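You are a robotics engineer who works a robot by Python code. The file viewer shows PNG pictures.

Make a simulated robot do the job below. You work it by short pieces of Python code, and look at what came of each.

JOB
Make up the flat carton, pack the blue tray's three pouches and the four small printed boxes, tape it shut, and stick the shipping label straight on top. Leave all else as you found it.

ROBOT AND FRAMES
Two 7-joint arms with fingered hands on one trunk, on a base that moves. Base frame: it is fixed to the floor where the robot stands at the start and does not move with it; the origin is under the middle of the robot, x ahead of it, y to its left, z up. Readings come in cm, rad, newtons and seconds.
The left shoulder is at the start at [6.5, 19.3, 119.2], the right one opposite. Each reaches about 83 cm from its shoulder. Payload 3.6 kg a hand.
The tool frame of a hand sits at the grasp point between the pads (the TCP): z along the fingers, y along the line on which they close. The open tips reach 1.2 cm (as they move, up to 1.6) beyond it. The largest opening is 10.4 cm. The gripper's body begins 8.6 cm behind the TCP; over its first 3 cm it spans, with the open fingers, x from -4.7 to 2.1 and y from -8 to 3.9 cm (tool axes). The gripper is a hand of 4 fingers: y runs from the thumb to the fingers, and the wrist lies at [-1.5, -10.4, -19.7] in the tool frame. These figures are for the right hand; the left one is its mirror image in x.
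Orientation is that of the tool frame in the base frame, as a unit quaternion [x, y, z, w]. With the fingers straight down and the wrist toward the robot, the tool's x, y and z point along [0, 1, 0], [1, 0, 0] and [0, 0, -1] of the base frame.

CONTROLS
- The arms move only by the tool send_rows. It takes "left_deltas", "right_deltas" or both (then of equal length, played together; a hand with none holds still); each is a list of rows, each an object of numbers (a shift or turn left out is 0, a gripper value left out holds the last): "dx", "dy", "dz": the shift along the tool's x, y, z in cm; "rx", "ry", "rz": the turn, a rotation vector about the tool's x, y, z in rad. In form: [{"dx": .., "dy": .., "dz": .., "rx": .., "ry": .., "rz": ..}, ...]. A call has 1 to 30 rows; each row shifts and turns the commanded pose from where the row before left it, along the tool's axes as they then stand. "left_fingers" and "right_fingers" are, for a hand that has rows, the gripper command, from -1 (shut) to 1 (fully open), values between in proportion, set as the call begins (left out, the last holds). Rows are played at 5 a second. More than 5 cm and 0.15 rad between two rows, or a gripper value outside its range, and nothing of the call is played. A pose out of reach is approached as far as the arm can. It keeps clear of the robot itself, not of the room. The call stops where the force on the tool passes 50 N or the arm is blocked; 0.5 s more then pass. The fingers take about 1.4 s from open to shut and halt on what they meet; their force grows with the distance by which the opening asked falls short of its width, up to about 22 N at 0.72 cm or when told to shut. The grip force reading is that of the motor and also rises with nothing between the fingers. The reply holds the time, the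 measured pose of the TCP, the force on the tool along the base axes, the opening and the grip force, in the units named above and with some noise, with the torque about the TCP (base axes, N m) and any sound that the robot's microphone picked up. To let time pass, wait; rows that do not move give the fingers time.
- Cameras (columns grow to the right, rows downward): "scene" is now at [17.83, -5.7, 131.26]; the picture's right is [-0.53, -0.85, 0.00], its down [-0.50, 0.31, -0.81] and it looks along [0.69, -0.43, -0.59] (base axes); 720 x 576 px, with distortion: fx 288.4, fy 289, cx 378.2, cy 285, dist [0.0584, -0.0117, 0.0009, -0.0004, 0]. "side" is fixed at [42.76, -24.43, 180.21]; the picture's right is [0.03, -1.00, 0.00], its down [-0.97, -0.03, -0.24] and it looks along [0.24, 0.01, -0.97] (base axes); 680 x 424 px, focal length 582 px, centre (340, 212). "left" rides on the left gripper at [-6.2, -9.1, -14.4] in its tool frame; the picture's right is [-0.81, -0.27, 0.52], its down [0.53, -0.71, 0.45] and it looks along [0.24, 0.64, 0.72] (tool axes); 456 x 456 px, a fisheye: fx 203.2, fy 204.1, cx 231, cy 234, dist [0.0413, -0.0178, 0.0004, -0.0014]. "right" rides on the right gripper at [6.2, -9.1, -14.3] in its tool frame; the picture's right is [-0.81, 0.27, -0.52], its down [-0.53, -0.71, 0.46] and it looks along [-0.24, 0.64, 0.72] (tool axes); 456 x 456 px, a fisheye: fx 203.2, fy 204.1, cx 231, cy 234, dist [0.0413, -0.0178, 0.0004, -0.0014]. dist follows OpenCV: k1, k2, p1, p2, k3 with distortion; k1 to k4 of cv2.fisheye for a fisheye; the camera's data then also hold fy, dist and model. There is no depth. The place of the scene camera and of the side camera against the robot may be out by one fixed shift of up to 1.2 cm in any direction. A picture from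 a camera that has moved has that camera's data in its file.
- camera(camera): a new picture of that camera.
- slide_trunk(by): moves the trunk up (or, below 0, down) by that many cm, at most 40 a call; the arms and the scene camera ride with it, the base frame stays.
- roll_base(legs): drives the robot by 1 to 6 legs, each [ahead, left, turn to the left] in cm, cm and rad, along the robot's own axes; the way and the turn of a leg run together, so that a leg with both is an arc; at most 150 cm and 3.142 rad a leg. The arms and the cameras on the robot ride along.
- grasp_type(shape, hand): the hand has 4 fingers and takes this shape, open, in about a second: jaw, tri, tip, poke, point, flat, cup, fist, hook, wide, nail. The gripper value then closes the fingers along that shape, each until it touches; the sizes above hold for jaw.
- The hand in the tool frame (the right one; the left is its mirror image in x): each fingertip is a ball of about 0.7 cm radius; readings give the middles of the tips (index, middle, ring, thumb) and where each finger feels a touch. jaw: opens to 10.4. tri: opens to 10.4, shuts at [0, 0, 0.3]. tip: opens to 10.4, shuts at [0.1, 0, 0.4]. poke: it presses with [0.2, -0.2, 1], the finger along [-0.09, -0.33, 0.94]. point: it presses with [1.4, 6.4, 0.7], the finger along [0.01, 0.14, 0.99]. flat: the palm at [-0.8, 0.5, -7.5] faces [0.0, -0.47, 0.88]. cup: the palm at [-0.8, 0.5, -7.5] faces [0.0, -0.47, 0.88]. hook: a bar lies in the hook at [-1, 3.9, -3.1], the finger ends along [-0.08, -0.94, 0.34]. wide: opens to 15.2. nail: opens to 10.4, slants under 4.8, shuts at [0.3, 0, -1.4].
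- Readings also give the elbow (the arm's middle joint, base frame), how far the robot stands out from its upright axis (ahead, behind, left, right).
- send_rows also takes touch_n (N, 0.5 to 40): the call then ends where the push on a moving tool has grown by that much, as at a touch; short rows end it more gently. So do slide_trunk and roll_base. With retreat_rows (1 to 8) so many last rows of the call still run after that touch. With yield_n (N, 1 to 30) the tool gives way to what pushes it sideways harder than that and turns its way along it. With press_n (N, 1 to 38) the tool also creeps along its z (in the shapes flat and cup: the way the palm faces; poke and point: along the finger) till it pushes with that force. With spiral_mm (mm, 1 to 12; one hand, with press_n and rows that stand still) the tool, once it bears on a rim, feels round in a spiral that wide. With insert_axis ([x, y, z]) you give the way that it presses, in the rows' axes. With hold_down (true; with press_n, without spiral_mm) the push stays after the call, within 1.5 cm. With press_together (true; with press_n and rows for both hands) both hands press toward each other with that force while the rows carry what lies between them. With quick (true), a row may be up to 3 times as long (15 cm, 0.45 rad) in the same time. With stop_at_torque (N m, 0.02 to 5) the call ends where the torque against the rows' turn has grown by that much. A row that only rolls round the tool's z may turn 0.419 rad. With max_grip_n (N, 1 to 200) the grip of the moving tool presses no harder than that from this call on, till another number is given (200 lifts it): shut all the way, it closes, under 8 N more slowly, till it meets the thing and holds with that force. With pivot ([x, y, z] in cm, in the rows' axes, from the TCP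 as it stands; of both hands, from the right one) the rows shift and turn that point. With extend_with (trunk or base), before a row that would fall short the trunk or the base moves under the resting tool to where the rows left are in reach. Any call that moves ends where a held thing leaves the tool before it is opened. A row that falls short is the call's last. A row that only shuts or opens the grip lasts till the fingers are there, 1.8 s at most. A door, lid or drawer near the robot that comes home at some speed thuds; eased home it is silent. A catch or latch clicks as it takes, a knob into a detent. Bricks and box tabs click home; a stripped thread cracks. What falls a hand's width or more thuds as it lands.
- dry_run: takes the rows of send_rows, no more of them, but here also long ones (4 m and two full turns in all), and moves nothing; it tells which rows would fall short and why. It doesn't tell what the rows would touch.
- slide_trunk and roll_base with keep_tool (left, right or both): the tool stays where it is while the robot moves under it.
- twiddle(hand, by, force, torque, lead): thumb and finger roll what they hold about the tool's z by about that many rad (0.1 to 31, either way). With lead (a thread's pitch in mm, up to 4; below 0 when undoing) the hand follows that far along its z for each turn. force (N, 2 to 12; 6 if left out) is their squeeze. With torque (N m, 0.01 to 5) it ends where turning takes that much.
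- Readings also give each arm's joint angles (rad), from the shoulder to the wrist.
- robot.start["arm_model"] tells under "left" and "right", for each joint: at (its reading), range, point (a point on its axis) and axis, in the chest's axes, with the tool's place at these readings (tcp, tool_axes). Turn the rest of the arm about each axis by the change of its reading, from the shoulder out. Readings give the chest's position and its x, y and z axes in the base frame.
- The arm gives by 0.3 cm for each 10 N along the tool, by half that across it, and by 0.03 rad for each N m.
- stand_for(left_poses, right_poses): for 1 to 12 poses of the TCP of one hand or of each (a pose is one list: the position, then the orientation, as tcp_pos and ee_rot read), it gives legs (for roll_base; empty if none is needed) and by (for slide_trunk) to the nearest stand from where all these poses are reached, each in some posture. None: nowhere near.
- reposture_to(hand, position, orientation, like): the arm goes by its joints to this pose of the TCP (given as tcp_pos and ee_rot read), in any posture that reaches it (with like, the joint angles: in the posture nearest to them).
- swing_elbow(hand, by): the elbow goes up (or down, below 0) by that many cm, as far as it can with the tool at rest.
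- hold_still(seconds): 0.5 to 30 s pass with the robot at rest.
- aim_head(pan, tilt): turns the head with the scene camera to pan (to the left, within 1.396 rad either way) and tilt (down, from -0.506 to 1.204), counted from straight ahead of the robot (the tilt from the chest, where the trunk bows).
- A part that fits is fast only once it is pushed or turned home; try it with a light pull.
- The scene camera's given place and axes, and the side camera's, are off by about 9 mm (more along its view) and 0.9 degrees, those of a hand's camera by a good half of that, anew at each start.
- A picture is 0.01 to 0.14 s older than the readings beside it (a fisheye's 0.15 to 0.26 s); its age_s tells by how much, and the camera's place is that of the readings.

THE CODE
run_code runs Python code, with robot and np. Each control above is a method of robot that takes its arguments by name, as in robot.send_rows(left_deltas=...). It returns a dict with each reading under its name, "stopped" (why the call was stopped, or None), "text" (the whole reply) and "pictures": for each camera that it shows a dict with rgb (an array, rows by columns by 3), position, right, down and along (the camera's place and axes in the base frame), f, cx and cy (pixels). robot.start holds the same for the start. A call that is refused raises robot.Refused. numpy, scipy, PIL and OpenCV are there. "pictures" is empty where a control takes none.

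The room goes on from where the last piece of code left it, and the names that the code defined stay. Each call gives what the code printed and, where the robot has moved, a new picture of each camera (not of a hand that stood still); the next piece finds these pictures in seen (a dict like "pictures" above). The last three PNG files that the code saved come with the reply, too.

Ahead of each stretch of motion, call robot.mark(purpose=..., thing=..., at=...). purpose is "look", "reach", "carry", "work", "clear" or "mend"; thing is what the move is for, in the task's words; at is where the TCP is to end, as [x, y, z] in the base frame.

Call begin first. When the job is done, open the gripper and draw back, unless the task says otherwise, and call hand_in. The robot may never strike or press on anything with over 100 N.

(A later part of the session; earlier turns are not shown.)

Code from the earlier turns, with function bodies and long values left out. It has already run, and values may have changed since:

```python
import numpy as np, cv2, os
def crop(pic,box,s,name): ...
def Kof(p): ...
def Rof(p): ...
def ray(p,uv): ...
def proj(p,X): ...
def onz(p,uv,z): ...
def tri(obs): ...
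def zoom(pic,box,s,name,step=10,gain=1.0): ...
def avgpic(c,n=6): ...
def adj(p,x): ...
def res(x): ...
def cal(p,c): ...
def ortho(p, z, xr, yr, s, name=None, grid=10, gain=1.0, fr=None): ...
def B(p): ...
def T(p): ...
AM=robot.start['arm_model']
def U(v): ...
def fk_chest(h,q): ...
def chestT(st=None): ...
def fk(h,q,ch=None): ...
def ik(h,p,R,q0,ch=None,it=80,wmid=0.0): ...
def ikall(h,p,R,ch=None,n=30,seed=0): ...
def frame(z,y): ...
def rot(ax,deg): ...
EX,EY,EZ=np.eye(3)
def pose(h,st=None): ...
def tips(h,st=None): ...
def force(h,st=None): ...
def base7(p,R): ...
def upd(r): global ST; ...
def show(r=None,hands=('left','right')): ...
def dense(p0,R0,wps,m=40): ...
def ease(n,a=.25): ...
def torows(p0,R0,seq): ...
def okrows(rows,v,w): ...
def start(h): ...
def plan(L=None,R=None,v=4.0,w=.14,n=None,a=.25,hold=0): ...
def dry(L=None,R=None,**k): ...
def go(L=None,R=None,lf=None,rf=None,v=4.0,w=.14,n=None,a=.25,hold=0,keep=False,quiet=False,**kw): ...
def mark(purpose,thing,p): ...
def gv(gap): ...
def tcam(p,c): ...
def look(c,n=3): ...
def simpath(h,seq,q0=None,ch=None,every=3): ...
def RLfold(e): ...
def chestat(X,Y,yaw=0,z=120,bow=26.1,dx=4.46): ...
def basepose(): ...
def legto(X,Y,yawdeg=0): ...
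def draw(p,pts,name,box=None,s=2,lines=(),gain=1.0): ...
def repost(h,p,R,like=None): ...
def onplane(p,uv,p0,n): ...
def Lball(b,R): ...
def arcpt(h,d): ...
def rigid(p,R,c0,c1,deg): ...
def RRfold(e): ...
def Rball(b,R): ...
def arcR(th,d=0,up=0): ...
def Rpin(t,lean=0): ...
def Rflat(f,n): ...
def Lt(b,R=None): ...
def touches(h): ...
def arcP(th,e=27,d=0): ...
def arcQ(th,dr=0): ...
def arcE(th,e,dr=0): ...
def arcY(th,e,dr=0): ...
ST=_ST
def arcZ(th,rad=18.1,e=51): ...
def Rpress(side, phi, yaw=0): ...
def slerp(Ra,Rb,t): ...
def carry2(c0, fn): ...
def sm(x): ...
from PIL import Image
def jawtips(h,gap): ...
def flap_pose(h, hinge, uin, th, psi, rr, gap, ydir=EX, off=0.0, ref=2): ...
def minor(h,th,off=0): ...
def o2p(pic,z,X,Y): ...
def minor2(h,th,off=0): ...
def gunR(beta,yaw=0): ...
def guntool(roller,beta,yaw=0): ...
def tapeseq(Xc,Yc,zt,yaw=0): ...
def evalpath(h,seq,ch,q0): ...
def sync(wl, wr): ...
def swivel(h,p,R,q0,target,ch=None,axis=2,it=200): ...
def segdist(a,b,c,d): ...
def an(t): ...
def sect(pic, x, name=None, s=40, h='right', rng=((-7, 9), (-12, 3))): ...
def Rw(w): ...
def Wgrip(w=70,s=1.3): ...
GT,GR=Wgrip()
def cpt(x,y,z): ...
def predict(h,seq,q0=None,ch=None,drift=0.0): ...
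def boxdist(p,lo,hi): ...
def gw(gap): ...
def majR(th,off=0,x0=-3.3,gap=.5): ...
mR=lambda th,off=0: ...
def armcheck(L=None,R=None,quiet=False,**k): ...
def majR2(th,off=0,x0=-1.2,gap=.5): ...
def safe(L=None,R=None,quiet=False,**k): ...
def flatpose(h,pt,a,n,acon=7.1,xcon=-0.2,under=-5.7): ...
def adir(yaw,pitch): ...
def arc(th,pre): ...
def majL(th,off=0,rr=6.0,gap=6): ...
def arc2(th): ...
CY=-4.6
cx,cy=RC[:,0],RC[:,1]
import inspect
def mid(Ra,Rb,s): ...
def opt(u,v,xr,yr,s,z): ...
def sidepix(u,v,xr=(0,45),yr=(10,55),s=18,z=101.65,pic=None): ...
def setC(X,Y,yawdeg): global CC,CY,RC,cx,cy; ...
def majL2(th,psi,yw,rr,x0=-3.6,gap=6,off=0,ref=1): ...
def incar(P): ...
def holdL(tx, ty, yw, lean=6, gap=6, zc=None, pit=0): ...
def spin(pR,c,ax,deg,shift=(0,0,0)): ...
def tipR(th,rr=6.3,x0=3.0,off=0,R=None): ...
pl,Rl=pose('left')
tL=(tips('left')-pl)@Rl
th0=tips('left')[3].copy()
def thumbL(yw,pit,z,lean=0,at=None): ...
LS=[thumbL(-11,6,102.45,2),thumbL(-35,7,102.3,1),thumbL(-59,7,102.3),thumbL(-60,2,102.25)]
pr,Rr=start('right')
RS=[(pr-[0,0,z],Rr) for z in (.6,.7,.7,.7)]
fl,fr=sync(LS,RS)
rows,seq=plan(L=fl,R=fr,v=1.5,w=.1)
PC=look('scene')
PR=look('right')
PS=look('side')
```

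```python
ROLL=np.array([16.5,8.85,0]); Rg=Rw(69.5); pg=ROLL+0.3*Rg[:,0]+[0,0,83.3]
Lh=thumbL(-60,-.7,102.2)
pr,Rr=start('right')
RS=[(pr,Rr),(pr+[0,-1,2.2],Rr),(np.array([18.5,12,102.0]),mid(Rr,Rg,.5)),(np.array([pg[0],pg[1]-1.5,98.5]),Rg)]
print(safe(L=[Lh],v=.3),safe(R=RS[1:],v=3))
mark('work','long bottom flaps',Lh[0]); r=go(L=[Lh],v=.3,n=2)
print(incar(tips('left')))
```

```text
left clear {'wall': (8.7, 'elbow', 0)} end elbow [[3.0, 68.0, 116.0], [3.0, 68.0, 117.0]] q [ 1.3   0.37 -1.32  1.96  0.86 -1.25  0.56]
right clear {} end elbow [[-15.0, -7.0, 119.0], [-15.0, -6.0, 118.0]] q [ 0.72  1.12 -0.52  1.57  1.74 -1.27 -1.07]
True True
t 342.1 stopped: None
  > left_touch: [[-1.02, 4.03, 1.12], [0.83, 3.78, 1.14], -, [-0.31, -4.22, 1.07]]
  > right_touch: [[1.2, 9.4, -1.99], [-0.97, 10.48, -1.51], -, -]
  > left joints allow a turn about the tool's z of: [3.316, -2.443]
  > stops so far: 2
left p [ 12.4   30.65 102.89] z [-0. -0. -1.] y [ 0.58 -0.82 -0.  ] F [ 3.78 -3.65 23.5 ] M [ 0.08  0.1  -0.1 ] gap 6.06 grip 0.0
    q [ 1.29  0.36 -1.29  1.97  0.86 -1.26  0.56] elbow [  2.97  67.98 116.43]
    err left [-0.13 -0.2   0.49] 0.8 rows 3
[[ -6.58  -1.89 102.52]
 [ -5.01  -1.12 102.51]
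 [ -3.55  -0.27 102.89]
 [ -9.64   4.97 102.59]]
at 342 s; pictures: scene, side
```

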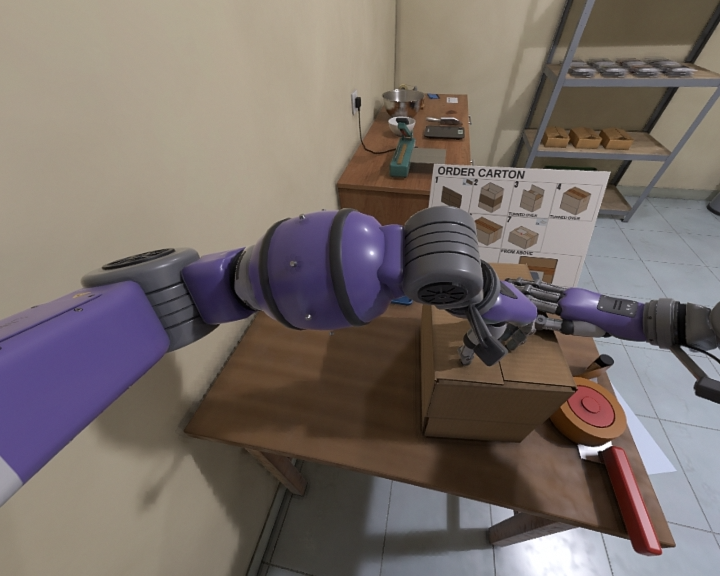

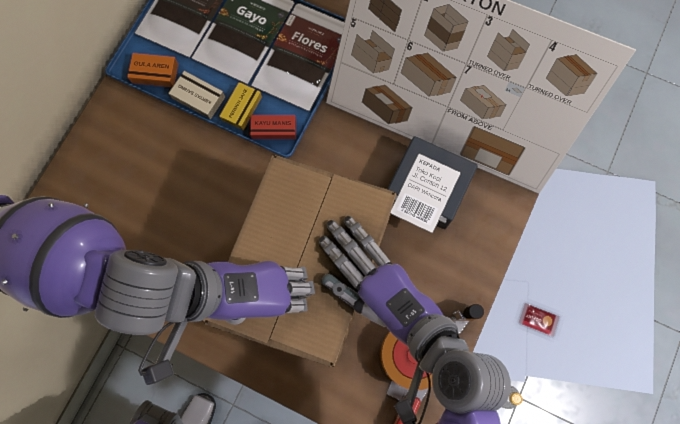

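```python
pl,Rl=start('left'); Lz=(pl+[0,0,.1],Rl)
fl,fr=sync([Lz]*3,RS[1:])
mark('reach','tape gun',pg)
r=go(L=fl,R=fr,v=3)
if not r['stopped']:
    r=robot.grasp_type(shape='wide',hand='right'); upd(r); show(r)
PR=look('right'); ortho(PR,85.65,(5,35),(-5,22),22,'b.png',grid=5,gain=1.2)
print(tips('right'))
```

```text
t 344.9 stopped: None
  > left_touch: [[-0.96, 3.69, 1.2], [0.94, 3.47, 1.16], -, [-0.45, -3.89, 1.23]]
  > left joints allow a turn about the tool's z of: [3.316, -2.443]
  > right joints allow a turn about the tool's z of: [3.491, -2.269]
  > stops so far: 2
left p [ 12.29  30.71 102.99] z [-0.01 -0.   -1.  ] y [ 0.58 -0.82 -0.  ] F [-0.01 -0.45 21.5 ] M [0.11 0.22 0.02] gap 5.58 grip 0.6
    q [ 1.29  0.37 -1.29  1.98  0.86 -1.27  0.56] elbow [  3.18  68.07 116.46]
right p [16.17  7.45 98.4 ] z [-0.01 -0.01 -1.  ] y [ 0.35  0.94 -0.01] F [0.55 0.48 0.2 ] M [-0.01  0.    0.01] gap 9.58 grip 0.1
    q [ 0.76  1.14 -0.59  1.57  1.76 -1.26 -1.06] elbow [-14.26  -6.69 118.43]
    err left [-0.11  0.06  0.  ] 0.2 rows 8
    err right [-0.05 -0.01 -0.1 ] 0.9 rows 8
t 345.8 stopped: None
  > left_touch: [[-1.01, 3.71, 1.25], [0.79, 3.37, 1.22], -, [-0.53, -3.94, 1.25]]
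  > stops so far: 2
left p [ 12.3   30.7  102.98] z [-0. -0. -1.] y [ 0.58 -0.82 -0.  ] F [-0.22  0.23 22.4 ] M [-0.01  0.15  0.01] gap 5.56 grip 0.4
    q [ 1.29  0.37 -1.29  1.98  0.86 -1.27  0.56] elbow [  3.18  68.07 116.46]
right p [16.17  7.44 98.4 ] z [-0.01 -0.01 -1.  ] y [ 0.35  0.94 -0.01] F [ 0.72  0.11 -0.1 ] M [-0.03  0.01 -0.01] gap 12.72 grip 0.0
    q [ 0.76  1.14 -0.59  1.57  1.76 -1.26 -1.07] elbow [-14.26  -6.69 118.43]
[[ 18.54  15.36  99.8 ]
 [ 20.11  15.04  99.64]
 [ 21.88  14.49 100.  ]
 [ 12.58   0.72  99.36]]
at 346 s; pictures: scene, right, left, side, b.png
```

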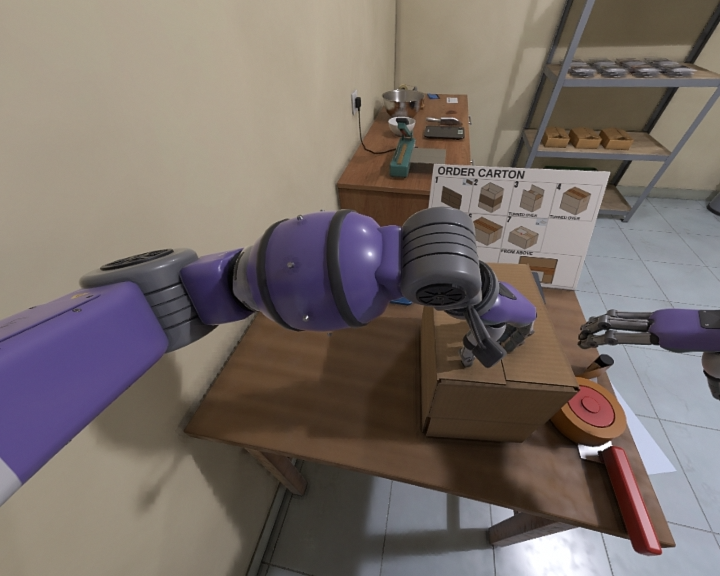

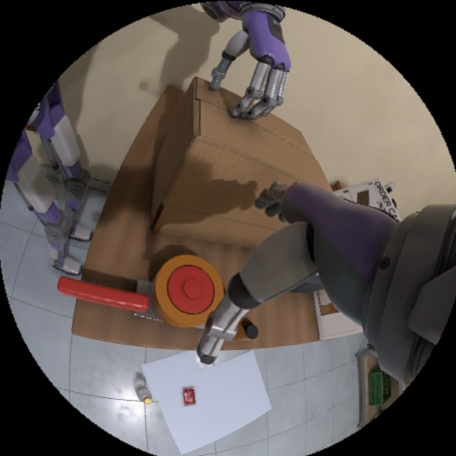

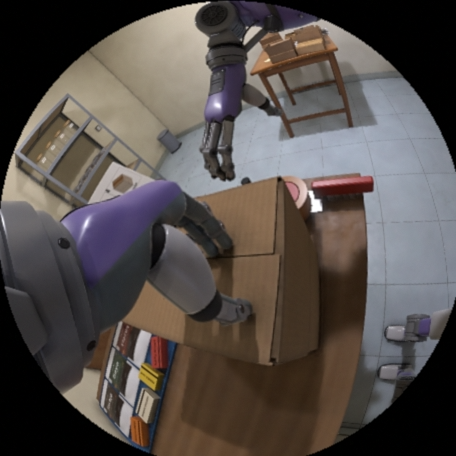

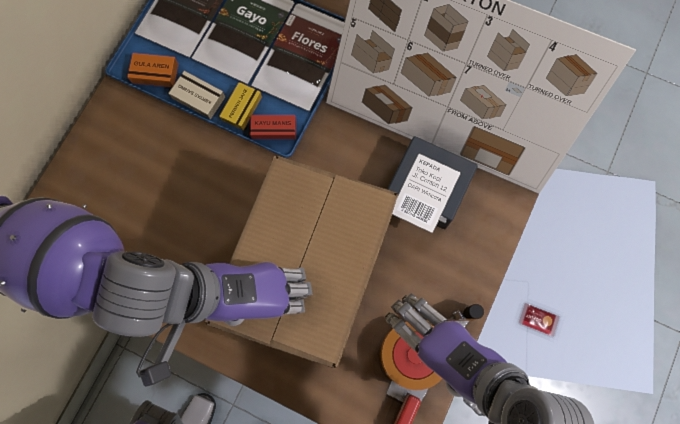

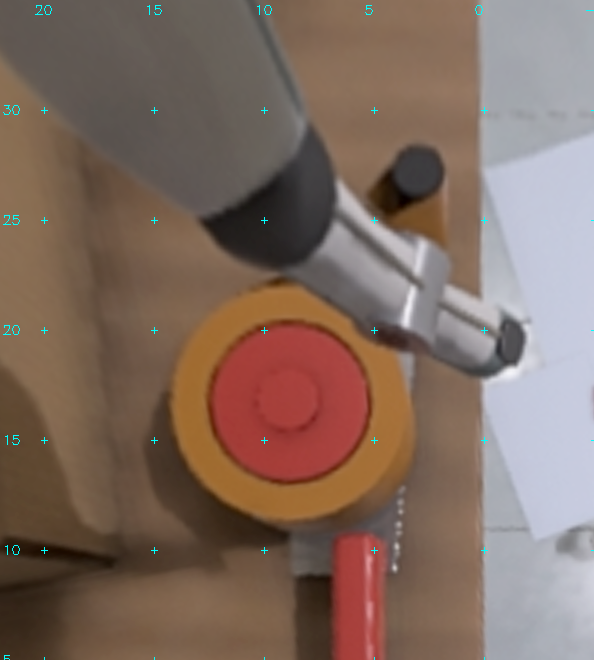

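```python
ROLL=np.array([16.7,8.85,0]); pg=ROLL+0.3*Rg[:,0]+[0,0,83.3]
RS=[(pg+[0,-.2,8],Rg),(pg,Rg)]
if safe(R=RS,v=2.5):
    r=go(R=RS,v=2.5,rf=1)
    if not r['stopped'] and abs(force('right')[2])<4:
        r=robot.send_rows(right_deltas=[{}],right_fingers=-1,max_grip_n=200); upd(r); show(r,('right',))
print(tips('right'))
```

```text
right clear {} end elbow [[-13.0, -2.0, 112.0], [-13.0, -2.0, 112.0]] q [ 0.63  0.89 -0.63  1.26  1.65 -1.09 -1.34]
t 348.3 stopped: None
  > left_touch: [[-0.91, 3.67, 1.22], [0.83, 3.41, 1.23], -, [-0.51, -3.93, 1.22]]
  > right joints allow a turn about the tool's z of: [4.712, -1.92]
  > stops so far: 2
right p [16.53  8.86 83.17] z [-0. -0. -1.] y [ 0.35  0.94 -0.  ] F [ 0.24 -0.99  0.  ] M [ 0.   -0.03 -0.02] gap 15.2 grip 0.1
    q [ 0.65  0.9  -0.68  1.25  1.69 -1.07 -1.35] elbow [-12.87  -2.84 112.31]
    err right [ 0.11 -0.1  -0.13] 0.3 rows 8
t 350.4 stopped: None
  > left_mean force: [-0.75, 0.13, 21.41]
  > left_touch: [[-0.98, 3.67, 1.26], [0.89, 3.4, 1.24], -, [-0.53, -4.0, 1.25]]
  > right_mean force: [0.31, 0.03, 0.23]
  > right_touch: [-, [-1.01, 4.86, 0.44], -, -]
  > right joints allow a turn about the tool's z of: [4.712, -1.92]
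  > stops so far: 2
right p [16.55  8.88 83.18] z [-0. -0. -1.] y [ 0.35  0.94 -0.  ] F [-0.2  0.9 -0.2] M [ 0.02 -0.   -0.01] gap 11.31 grip 15.6
    q [ 0.65  0.9  -0.68  1.25  1.69 -1.07 -1.35] elbow [-12.87  -2.84 112.31]
[[18.26 15.15 83.19]
 [19.42 13.65 82.77]
 [20.97 12.69 83.17]
 [14.16  2.41 83.63]]
at 350 s; pictures: scene, right, side
```

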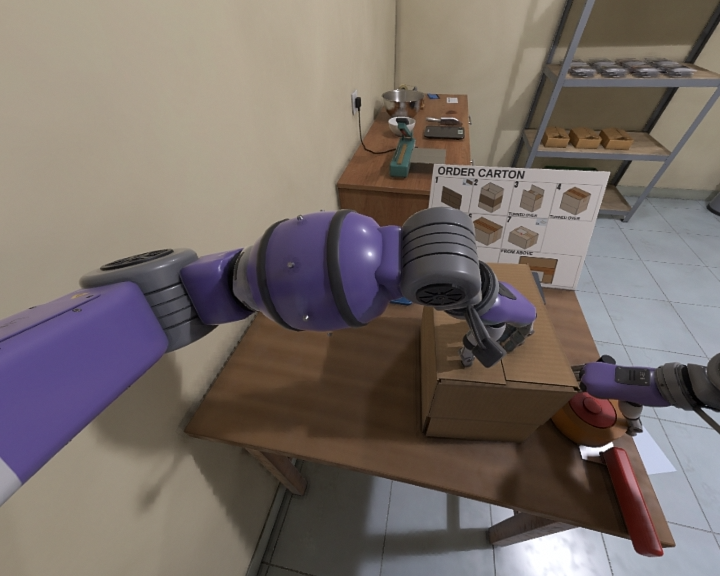

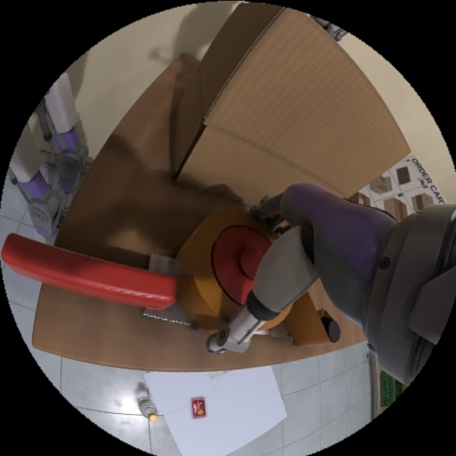

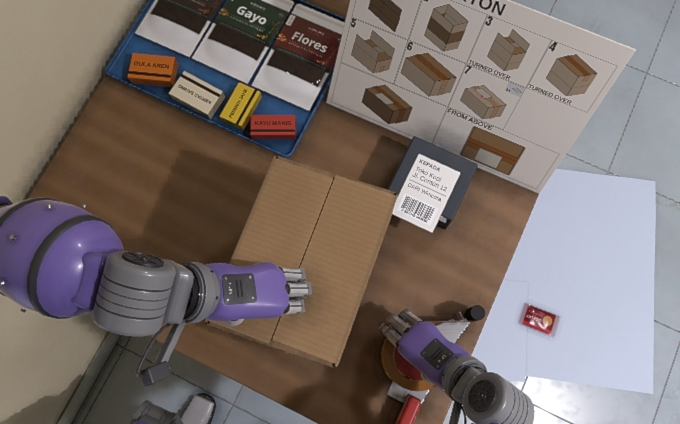

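```python
r=robot.hold_still(seconds=0.6); upd(r); show(r,('right',)); print(tips('right'))
PR=look('right'); zoom(PR,(120,150,380,400),3.5,'b.png',step=20,gain=1.3)
```

```text
t 351.0 stopped: None
  > left_mean force: [-0.37, 0.38, 21.29]
  > left_touch: [[-0.98, 3.74, 1.2], [0.82, 3.34, 1.22], -, [-0.38, -3.94, 1.07]]
  > right_mean force: [-1.09, -1.0, 2.23]
  > right_touch: [[0.79, 5.25, -2.08], [-0.97, 5.02, 0.41], -, [-0.04, -5.44, -1.93]]
  > stops so far: 2
right p [16.49  8.66 83.26] z [-0.01 -0.01 -1.  ] y [ 0.35  0.94 -0.01] F [-0.45 -1.42  3.8 ] M [-0.18  0.06 -0.01] gap 11.09 grip 21.8
    q [ 0.66  0.91 -0.68  1.25  1.68 -1.07 -1.34] elbow [-12.68  -2.32 112.36]
[[18.05 14.63 83.12]
 [19.45 13.43 82.8 ]
 [21.   12.78 83.17]
 [14.38  3.09 83.25]]
at 351 s; pictures: scene, side, b.png
```

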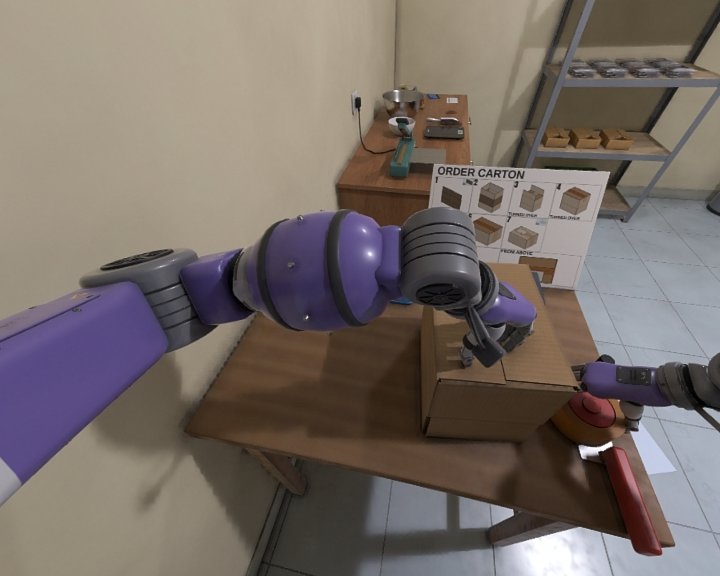

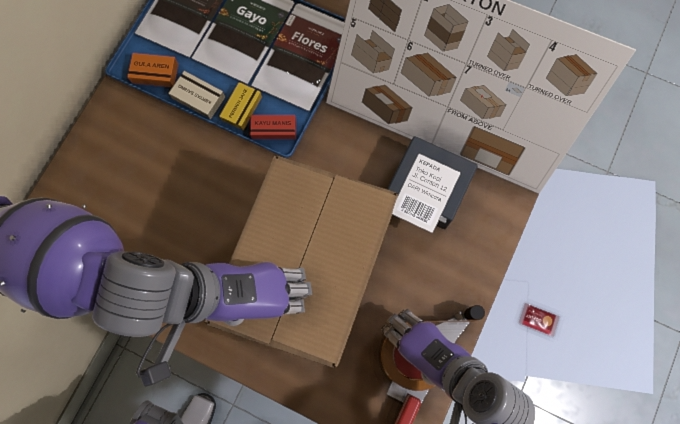

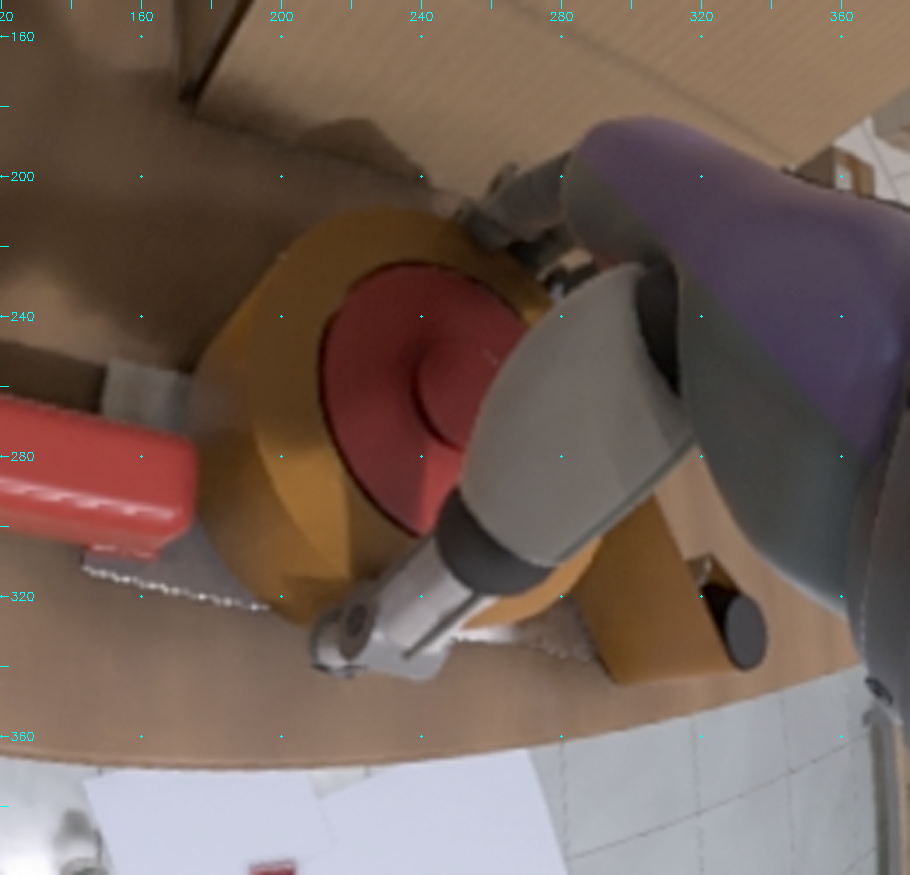

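```python
G9=PR; PC=look('scene'); PS=look('side')
print(onz(PR,(332,330),85.65),onz(PC,(605,360.5),85.65),onz(PS,(477,312.5),85.65))
ortho(PR,85.65,(-5,32),(-2,20),22,'a.png',grid=5,gain=1.3)
ortho(PS,101.8,(0,45),(10,55),18,'b.png',grid=5,gain=1.3)
zoom(PC,(560,330,700,576),4,'c.png',gain=1.3)
```

```text
[27.28  2.86 85.65] [26.82  3.26 85.65] [26.91  2.69 85.65]
at 351 s; pictures: a.png, b.png, c.png
```

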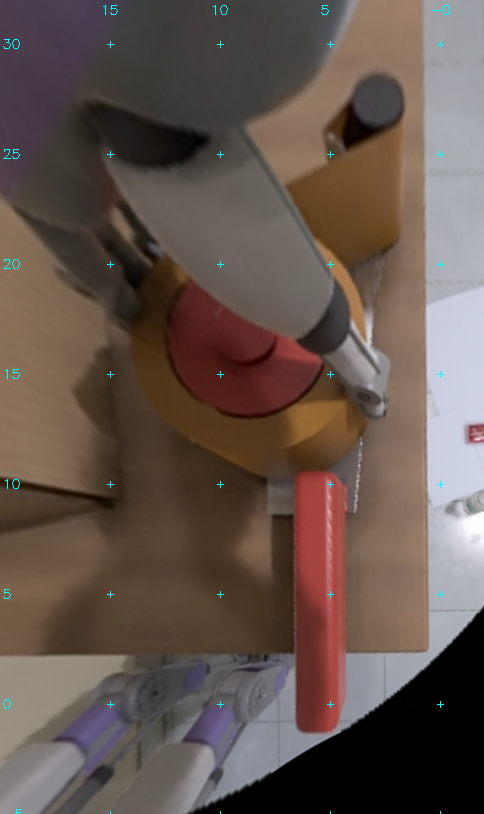

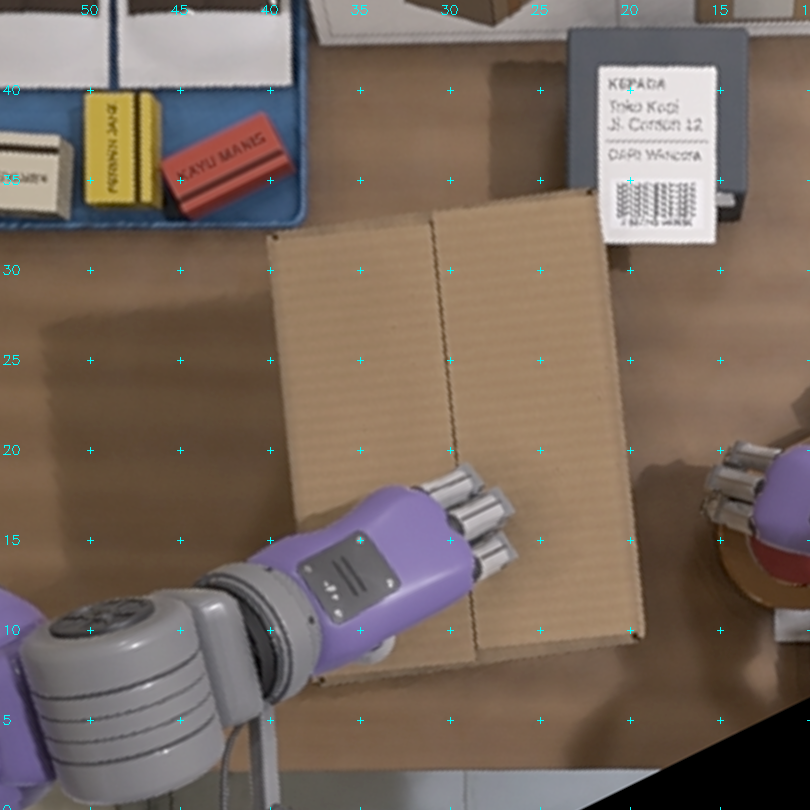

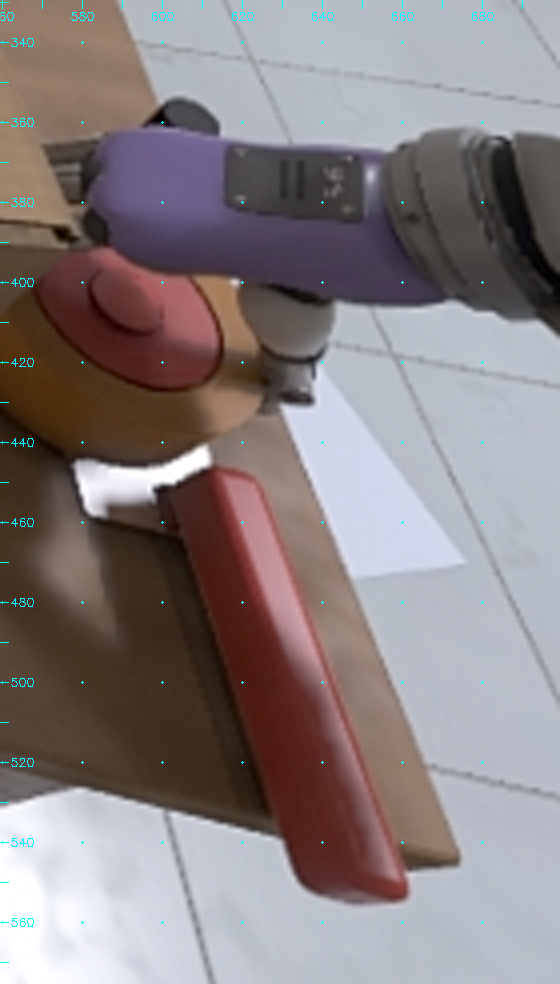

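```python
def setgrip(origin,G):
    global GT,GR
    p,R=pose('right'); GT=G.T@(p-np.array(origin)); GR=G.T@R
setgrip([27.15,2.9,83.15],rot(EZ,-.5)); print(GT,GR)
setC(20.3,29.8,5.65); ZT=101.8
def gp(x,z,b,yaw=None,y=0): return guntool(cpt(x,y,ZT+z),b,CY if yaw is None else yaw)
def gunpose(o,G): return np.array(o)+G@GT,G@GR
def gunnow():
    p,R=pose('right'); G=R@GR.T; return p-G@GT,G
GP=np.array([[0,0,0],[0,0,2.5],[0,0,-3],[-10.45,5.6,0],[-28.9,3.4,0],[-16.3,3.4,0],[-1.25,2.8,0]])
p0,R0=start('right'); G0=R0@GR.T
def byroll(c,G): return gunpose(np.array(c)-G@np.array([-10.45,5.6,0]),G)
Gend=gunR(95,7)
car=[(p0+[0,-.3,5],R0),byroll([19,8,100],mid(G0,Gend,.2)),byroll([27,12,113],mid(G0,Gend,.58)),byroll([39,24,116],mid(G0,Gend,.92)),gp(17.5,1.5,95,7),gp(16,-5.2,95,7)]
rows,seq=plan(R=car,v=4,w=.13); print(len(seq['right']))
for p,R in seq['right'][::2]:
    G=R@GR.T; o=p-G@GT; P=o+GP@G.T; print('roller',P[0].round(1),'roll',P[3].round(1),'hend',P[4].round(1))
print(safe(R=car,v=4,w=.13))
full=[gp(13.9,-5.2,95,7),gp(13.9,-.5,95,7),gp(12.3,1.15,90),gp(3,1.15,76),gp(-4,1.15,52),gp(-12.3,1.15,34),gp(-13.9,-.5,31,7),gp(-13.9,-7.3,31,7),gp(-14.5,-7.3,55,7)]
pr_=predict('right',seq['right']+[x for a,b in zip([car[-1]]+full[:-1],full) for x in [((1-s)*a[0]+s*b[0],mid(a[1],b[1],s)) for s in (.33,.66,1)]],drift=.15)
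print(np.array(AM['right']['range']).T)
for x in pr_[::3]: print(x[0],x[2].round(),x[3].round(),round(x[4],2))
```

```text
[-10.71   5.67   0.11] [[-0.94  0.34 -0.01]
 [ 0.34  0.94 -0.01]
 [ 0.   -0.01 -1.  ]]
31
roller [27.2  2.9 83.8] roll [16.7  8.5 83.8] hend [-1.7  6.5 83.8]
roller [27.2  2.7 86.4] roll [16.7  8.4 86.4] hend [-1.7  6.3 86.4]
roller [27.   2.1 89.8] roll [16.9  8.2 90.5] hend [-1.6  7.  91.4]
roller [27.1  1.  93.7] roll [17.9  8.  96.3] hend [-0.4  8.6 99.4]
roller [27.3  0.4 96.8] roll [ 19.5   8.  101.4] hend [  1.9  10.3 107. ]
roller [27.4  0.7 99.4] roll [ 21.2   8.6 105.7] hend [  4.9  12.1 113.8]
roller [ 27.7   2.  101.6] roll [ 23.3   9.7 109.4] hend [  8.7  14.  120.1]
roller [ 28.1   4.  103.1] roll [ 25.7  11.2 112.2] hend [ 13.2  15.9 125.1]
roller [ 28.8   6.7 103.7] roll [ 28.5  13.1 113.7] hend [ 18.4  17.6 128.6]
roller [ 30.3  11.1 104.4] roll [ 32.1  16.2 114.9] hend [ 24.5  20.  131.4]
roller [ 32.2  16.6 105.1] roll [ 35.9  20.2 115.7] hend [ 31.   22.9 133.5]
roller [ 34.1  22.5 105.6] roll [ 39.5  24.6 116. ] hend [ 37.   25.9 134.4]
roller [ 37.2  29.6 104.4] roll [ 43.3  30.9 114.5] hend [ 42.1  31.3 133.1]
roller [ 37.6  31.5 102.2] roll [ 44.1  32.3 112.1] hend [ 43.5  32.2 130.7]
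roller [37.  31.5 98.7] roll [ 43.4  32.3 108.7] hend [ 42.8  32.2 127.2]
roller [36.2 31.4 96.6] roll [ 42.7  32.2 106.5] hend [ 42.1  32.1 125.1]
right clear {'carton': (5.3, 'forearm', 30)} end elbow [[4.0, 15.0, 118.0], [4.0, 16.0, 117.0]] q [ 1.27  0.18 -0.23  0.36  1.64 -1.16  0.31]
31 rows: right hand would fall short: row 20, 21, 22, 23, 24, 25, 26, 27, 28, 29, 30 (row 20: the arm is stretched; short by 1.7 cm and 0.052 rad; the last pose is in reach with the trunk moved by -15.0 cm; with extend_with the robot looks for a place from which the rows are in reach)
right fingertips at the last pose, as now bent (base frame): [[83.2, -27.4, 105.0], [82.2, -26.7, 103.7], [81.3, -26.8, 102.2], [72.6, -24.1, 109.5]]
False
[[-1.15 -0.4  -2.57  0.03 -2.86 -2.01 -3.  ]
 [ 2.97  2.57  2.57  2.51  2.86  2.01  3.  ]]
[ 0.66  0.92 -0.67  1.27  1.68 -1.08 -1.32] [-13.  -3. 112.] [ 14.  -2. 104.] 0.0
[ 0.67  0.99 -0.64  1.39  1.69 -1.13 -1.23] [-14.  -4. 114.] [ 14.  -2. 108.] 0.0
[ 0.82  1.   -0.59  1.33  1.8  -1.35 -0.98] [-12.  -4. 116.] [ 17.  -5. 115.] 0.0
[ 1.03  0.94 -0.59  1.13  1.88 -1.54 -0.73] [ -8.  -3. 118.] [ 20.  -7. 120.] 0.0
[ 1.21  0.84 -0.6   0.91  1.91 -1.64 -0.47] [ -4.  -1. 120.] [ 24.  -8. 123.] 0.0
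[ 1.34  0.72 -0.6   0.67  1.92 -1.66 -0.25] [ -1.   2. 122.] [ 26.  -8. 124.] 0.0
[ 1.49  0.54 -0.59  0.33  1.89 -1.61 -0.1 ] [  3.   6. 124.] [ 29.  -5. 122.] 0.01
[ 1.57  0.36 -0.53  0.11  1.87 -1.46  0.09] [  5.  11. 126.] [ 32.   1. 121.] 0.86
[ 1.42  0.25 -0.47  0.36  1.82 -1.2   0.4 ] [  5.  15. 122.] [ 34.  11. 118.] 2.98
[ 1.47  0.15 -0.39  0.06  1.81 -1.18  0.21] [  6.  17. 123.] [ 33.  13. 114.] 3.63
[ 1.27  0.2  -0.35  0.36  1.77 -1.14  0.31] [  4.  16. 118.] [ 32.  13. 111.] 3.75
[ 1.4   0.17 -0.3   0.06  1.77 -1.2   0.13] [  6.  17. 121.] [ 32.  12. 110.] 1.63
[ 1.42  0.2  -0.32  0.19  1.73 -1.21  0.28] [  6.  16. 122.] [ 33.  11. 114.] 0.09
[ 1.12  0.32 -0.28  0.85  1.68 -1.12  0.57] [  1.  12. 114.] [ 30.  11. 116.] 0.0
[ 0.64  0.46 -0.13  1.58  1.73 -0.99  0.61] [-10.   7. 106.] [ 18.  10. 114.] 0.01
[ 0.23  0.38  0.13  1.94  1.94 -1.01  0.13] [-20.   9. 101.] [  7.   8. 110.] 0.01
[-0.1   0.22  0.34  2.12  2.16 -1.22 -0.3 ] [-31.  13. 100.] [ -3.   7. 106.] 0.0
[-0.15  0.19  0.36  2.08  2.22 -1.32 -0.42] [-32.  14. 100.] [ -4.   7. 104.] 0.0
[-0.15  0.17  0.32  1.86  2.22 -1.43 -0.63] [-32.  15. 100.] [-4.  7. 97.] 0.0
[-0.14  0.32  0.24  2.    2.06 -1.13 -0.13] [-31.  11. 101.] [ -3.   7. 102.] 0.0
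at 351 s; pictures: scene, side
```

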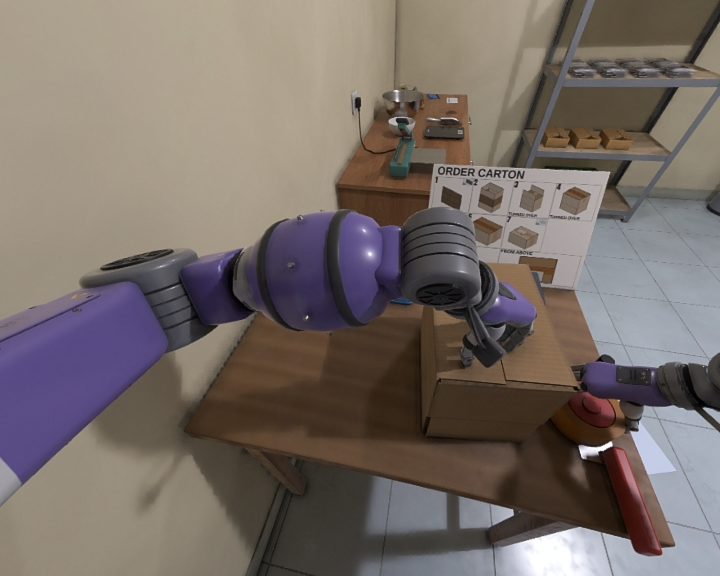

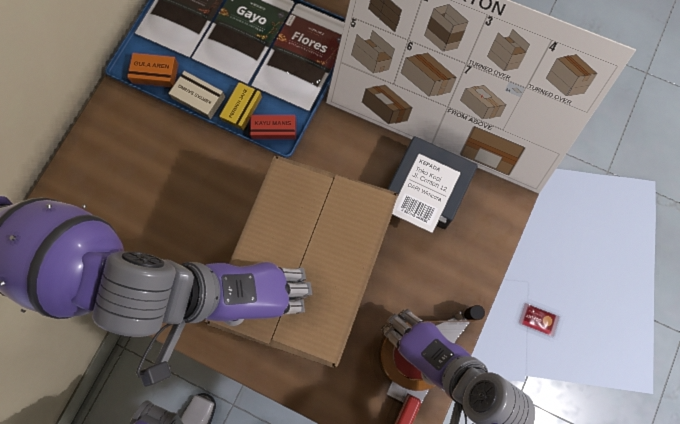

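```python
for b0 in (82,78):
    Gend=gunR(b0,7)
    car=[(p0+[0,-.3,5],R0),byroll([18,8,100],mid(G0,Gend,.2)),byroll([25,12,112],mid(G0,Gend,.58)),byroll([34,23,116.5],mid(G0,Gend,.92)),gp(15.3,2.2,b0,7),gp(15.3,-5.2,b0,7)]
    print(b0,safe(R=car,v=4,w=.13))
    rows,seq=plan(R=car,v=4,w=.13); x=predict('right',seq['right'],drift=.1); print(x[-1][0],min(y[0][3] for y in x),x[-1][1],x[-1][2],x[-1][3])
for p,R in seq['right'][::2]:
    G=R@GR.T; o=p-G@GT; P=incar(o+GP@G.T); print('roller',P[0].round(1),P[2].round(1),'roll',P[3].round(1),'hend',P[4].round(1))
print([k for k in ST.keys()])
```

```text
right clear {'carton': (5.2, 'forearm', 29)} end elbow [[5.0, 16.0, 119.0], [5.0, 16.0, 119.0]] q [ 1.31  0.19 -0.18  0.19  1.79 -1.19 -0.06]
30 rows: right hand would fall short: row 30 (row 30: the arm is stretched; short by 0.6 cm and 0.0 rad; the last pose is in reach with the trunk moved by -5.0 cm; with extend_with the robot looks for a place from which the rows are in reach)
right fingertips at the last pose, as now bent (base frame): [[80.5, -26.5, 107.6], [79.8, -25.9, 106.0], [79.3, -26.2, 104.3], [69.1, -23.0, 109.4]]
82 False
[ 1.32  0.2  -0.38  0.19  1.99 -1.17 -0.06] 0.19412073017146925 [-24.37  21.06 129.62] [  4.56  15.77 118.78] [ 31.29  10.9  108.78]
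right clear {'carton': (4.5, 'forearm', 28)} end elbow [[4.0, 15.0, 117.0], [4.0, 15.0, 117.0]] q [ 1.25  0.19 -0.14  0.3   1.79 -1.2  -0.08]
78 True
[ 1.26  0.22 -0.35  0.3   2.   -1.17 -0.09] 0.3003815415843648 [-24.37  21.06 129.62] [  3.74  15.09 117.1 ] [ 30.91  10.68 108.15]
roller [  4.2 -27.5  83.8] [  4.2 -27.5  80.8] roll [ -5.6 -20.8  83.8] hend [-24.2 -21.   83.8]
roller [  4.1 -27.7  86.6] [  4.1 -27.7  83.6] roll [ -5.6 -21.   86.6] hend [-24.2 -21.2  86.6]
roller [  3.9 -28.3  90.2] [  3.8 -28.1  87.2] roll [ -5.6 -21.2  91.1] hend [-24.1 -20.6  92. ]
roller [  3.7 -29.1  94.6] [  3.3 -28.5  91.7] roll [ -4.9 -21.4  97.4] hend [-23.1 -19.3 100.3]
roller [  3.5 -29.4  97.6] [  2.9 -28.3  94.8] roll [ -3.8 -21.4 102.3] hend [-21.3 -18.  107.6]
roller [  4.  -28.6  99.7] [  3.2 -27.   97.3] roll [ -1.9 -20.7 106.4] hend [-18.3 -16.5 114.1]
roller [  4.8 -26.8 101.4] [  4.  -24.8  99.3] roll [  0.6 -19.5 109.8] hend [-14.4 -14.9 119.8]
roller [  5.7 -24.3 102.5] [  4.9 -22.  100.8] roll [  3.2 -18.  112.2] hend [-10.  -13.6 124.5]
roller [  7.  -20.5 103.5] [  6.3 -17.9 102.2] roll [  6.2 -15.6 114.2] hend [ -5.1 -11.8 128.5]
roller [  8.7 -15.3 104.5] [  8.2 -12.5 103.7] roll [  9.6 -12.  115.9] hend [  0.3  -9.4 131.7]
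roller [ 10.7  -9.4 105. ] [ 10.5  -6.4 104.7] roll [ 13.1  -7.9 116.5] hend [  5.7  -6.8 133.5]
roller [ 14.5  -2.2 104.5] [ 14.4   0.8 104.4] roll [ 17.5  -1.6 116. ] hend [ 11.1  -1.3 133.4]
roller [ 15.3  -0.  103. ] [ 15.2   3.  103. ] roll [ 18.6   0.1 114.4] hend [ 12.6  -0.1 132. ]
roller [15.3 -0.  99.1] [15.2  3.  99.1] roll [ 18.6   0.1 110.5] hend [ 12.6  -0.1 128.1]
roller [15.3 -0.  96.6] [15.2  3.  96.6] roll [ 18.6   0.1 108. ] hend [ 12.6  -0.1 125.6]
['stopped', 'text', 'clock', 'left_tcp_pos', 'left_ee_rot', 'left_force', 'left_moment', 'left_finger_gap', 'left_grasp_force', 'left_shape', 'left_fingertips', 'left_joint angles', 'left_elbow', 'right_tcp_pos', 'right_ee_rot', 'right_force', 'right_moment', 'right_finger_gap', 'right_grasp_force', 'right_shape', 'right_fingertips', 'right_joint angles', 'right_elbow', 'trunk travel left (down, up)', 'robot x, y, heading', 'stands out', 'chest position', 'chest axes', 'head pan, tilt', "left joints allow a turn about the tool's z of", "right joints allow a turn about the tool's z of", 'right_touch', 'stopped in row 10 (right hand)', 'left_touch', 'stopped in row 11 (left hand)', 'stopped in row 14 (left hand)', 'stopped in row 8 (left hand)', 'stopped in row 5 (left hand)', 'left_mean force', 'right_mean force', 'stopped in row 9 (right hand)', 'left hand out of reach, approached as far as the arm can', 'stopped in row 6 (left hand)', 'stopped in row 21 (right hand)', 'stopped in row 3 (left hand)', 'the left forearm leant on something, up to 36 N', 'stops so far', 'stopped in row 9 (left hand)', 'the left forearm leant on something, up to 9 N', 'the left forearm leant on something, up to 10 N', 'stopped in row 19 (right hand)', 'stopped in row 7 (right hand)', 'the left forearm leant on something, up to 60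 N', 'stopped (left hand)', 'right_still pressing with']
at 351 s; pictures: scene, side
```

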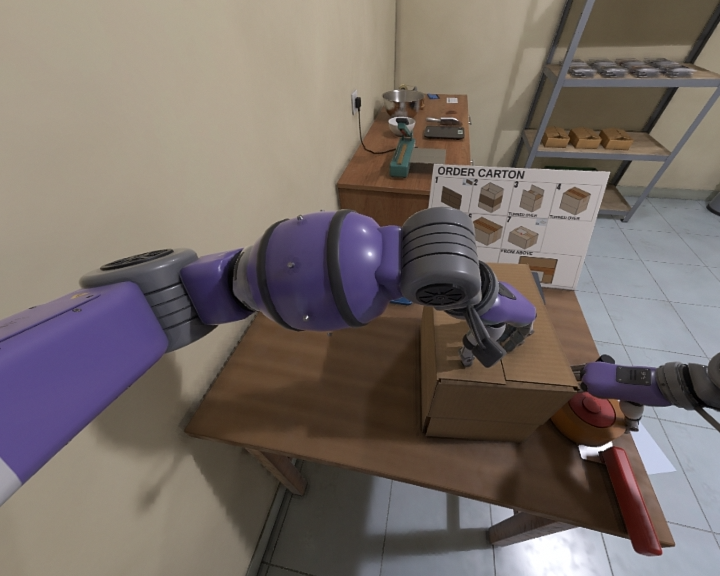

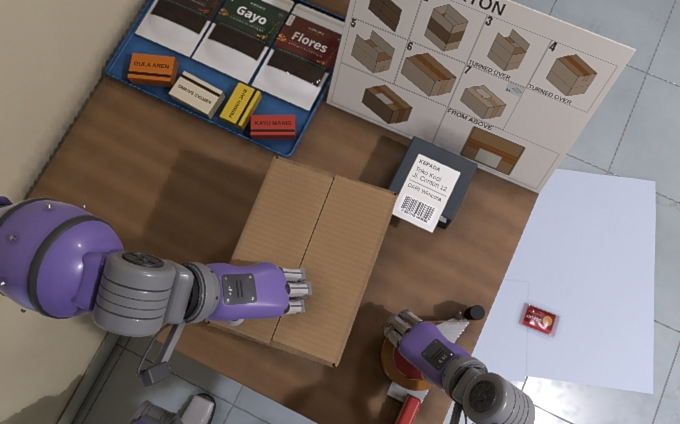

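```python
a=ortho(G9,80.5,(5,32),(-2,16),26,None,grid=5,gain=1.5); b=ortho(PS,80.5,(5,32),(-2,16),26,None,grid=5,gain=1.3)
Image.fromarray(np.hstack([a,b])).save('a.png'); print(ST['stands out'],ST['chest position'])
```

```text
[48.5, 26.0, 34.2, 52.0] [18.63, 10.79, 130.0]
at 351 s; pictures: a.png
```

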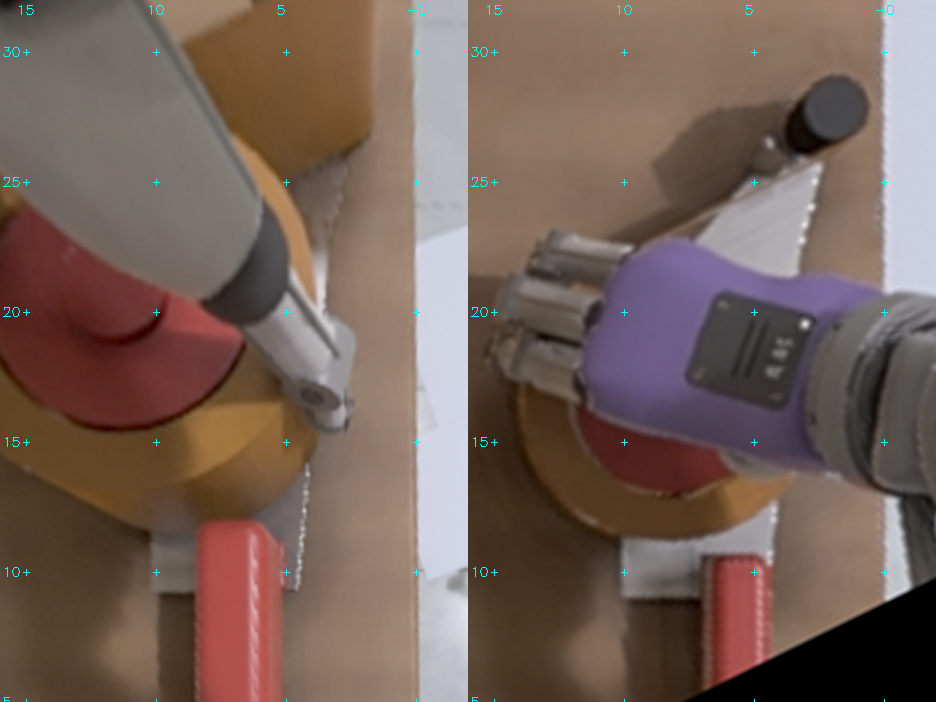

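```python
Gend=gunR(79,7)
car=[(p0+[0,-.3,5],R0),byroll([18,8,100],mid(G0,Gend,.2)),byroll([25,12,112],mid(G0,Gend,.58)),byroll([33.5,22.5,117],mid(G0,Gend,.92)),gp(15.0,2.6,79,7)]
if safe(R=car,v=3.6,w=.11):
    mark('carry','tape gun',car[-1][0])
    r=go(R=car,v=3.6,w=.11)
PR=look('right'); PS=look('side'); PC=look('scene'); PL=look('left')
o,G=gunnow(); P=o+GP@G.T; print(incar(P))
draw(PR,P,'a.png',(120,150,380,400),3.5,gain=1.3)
uv=proj(PS,P[0]); draw(PS,P,'b.png',(int(uv[0])-90,int(uv[1])-100,int(uv[0])+110,int(uv[1])+80),5,gain=1.2)
uv=proj(PC,P[0]); draw(PC,P,'c.png',(int(uv[0])-70,int(uv[1])-150,int(uv[0])+130,int(uv[1])+60),4.5,gain=1.2)
```

```text
right clear {'carton': (8.5, 'forearm', 25)} end elbow [[2.0, 10.0, 116.0], [2.0, 13.0, 115.0]] q [ 1.16  0.3  -0.27  0.78  1.79 -1.11  0.33]
t 357.4 stopped: None
  > left_touch: [[-0.96, 3.79, 1.19], [0.93, 3.4, 1.15], -, [-0.48, -3.94, 1.13]]
  > right_touch: [[0.82, 5.49, -2.03], [-1.12, 5.45, 0.49], -, [0.02, -5.07, -1.81]]
  > right joints allow a turn about the tool's z of: [0.873, -0.524]
  > stops so far: 2
right p [ 38.66  31.55 116.19] z [-0.13  0.99  0.01] y [ 0.98  0.13 -0.15] F [ 0.06  0.36 -4.6 ] M [ 0.02 -0.02 -0.01] gap 9.7 grip 21.9
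    q [ 1.21  0.42 -0.62  0.81  2.16 -0.97  0.27] elbow [  2.01   9.61 116.32]
    err right [-0.07 -0.05  0.19] 0.4 rows 26
[[ 14.97   0.01 104.58]
 [ 15.03  -2.49 104.57]
 [ 14.91   3.01 104.59]
 [ 18.43   0.04 115.92]
 [ 12.67  -0.15 133.58]
 [ 15.13  -0.05 121.23]
 [ 17.48   0.06 106.35]]
at 357 s; pictures: scene, right, side, a.png, b.png, c.png
```

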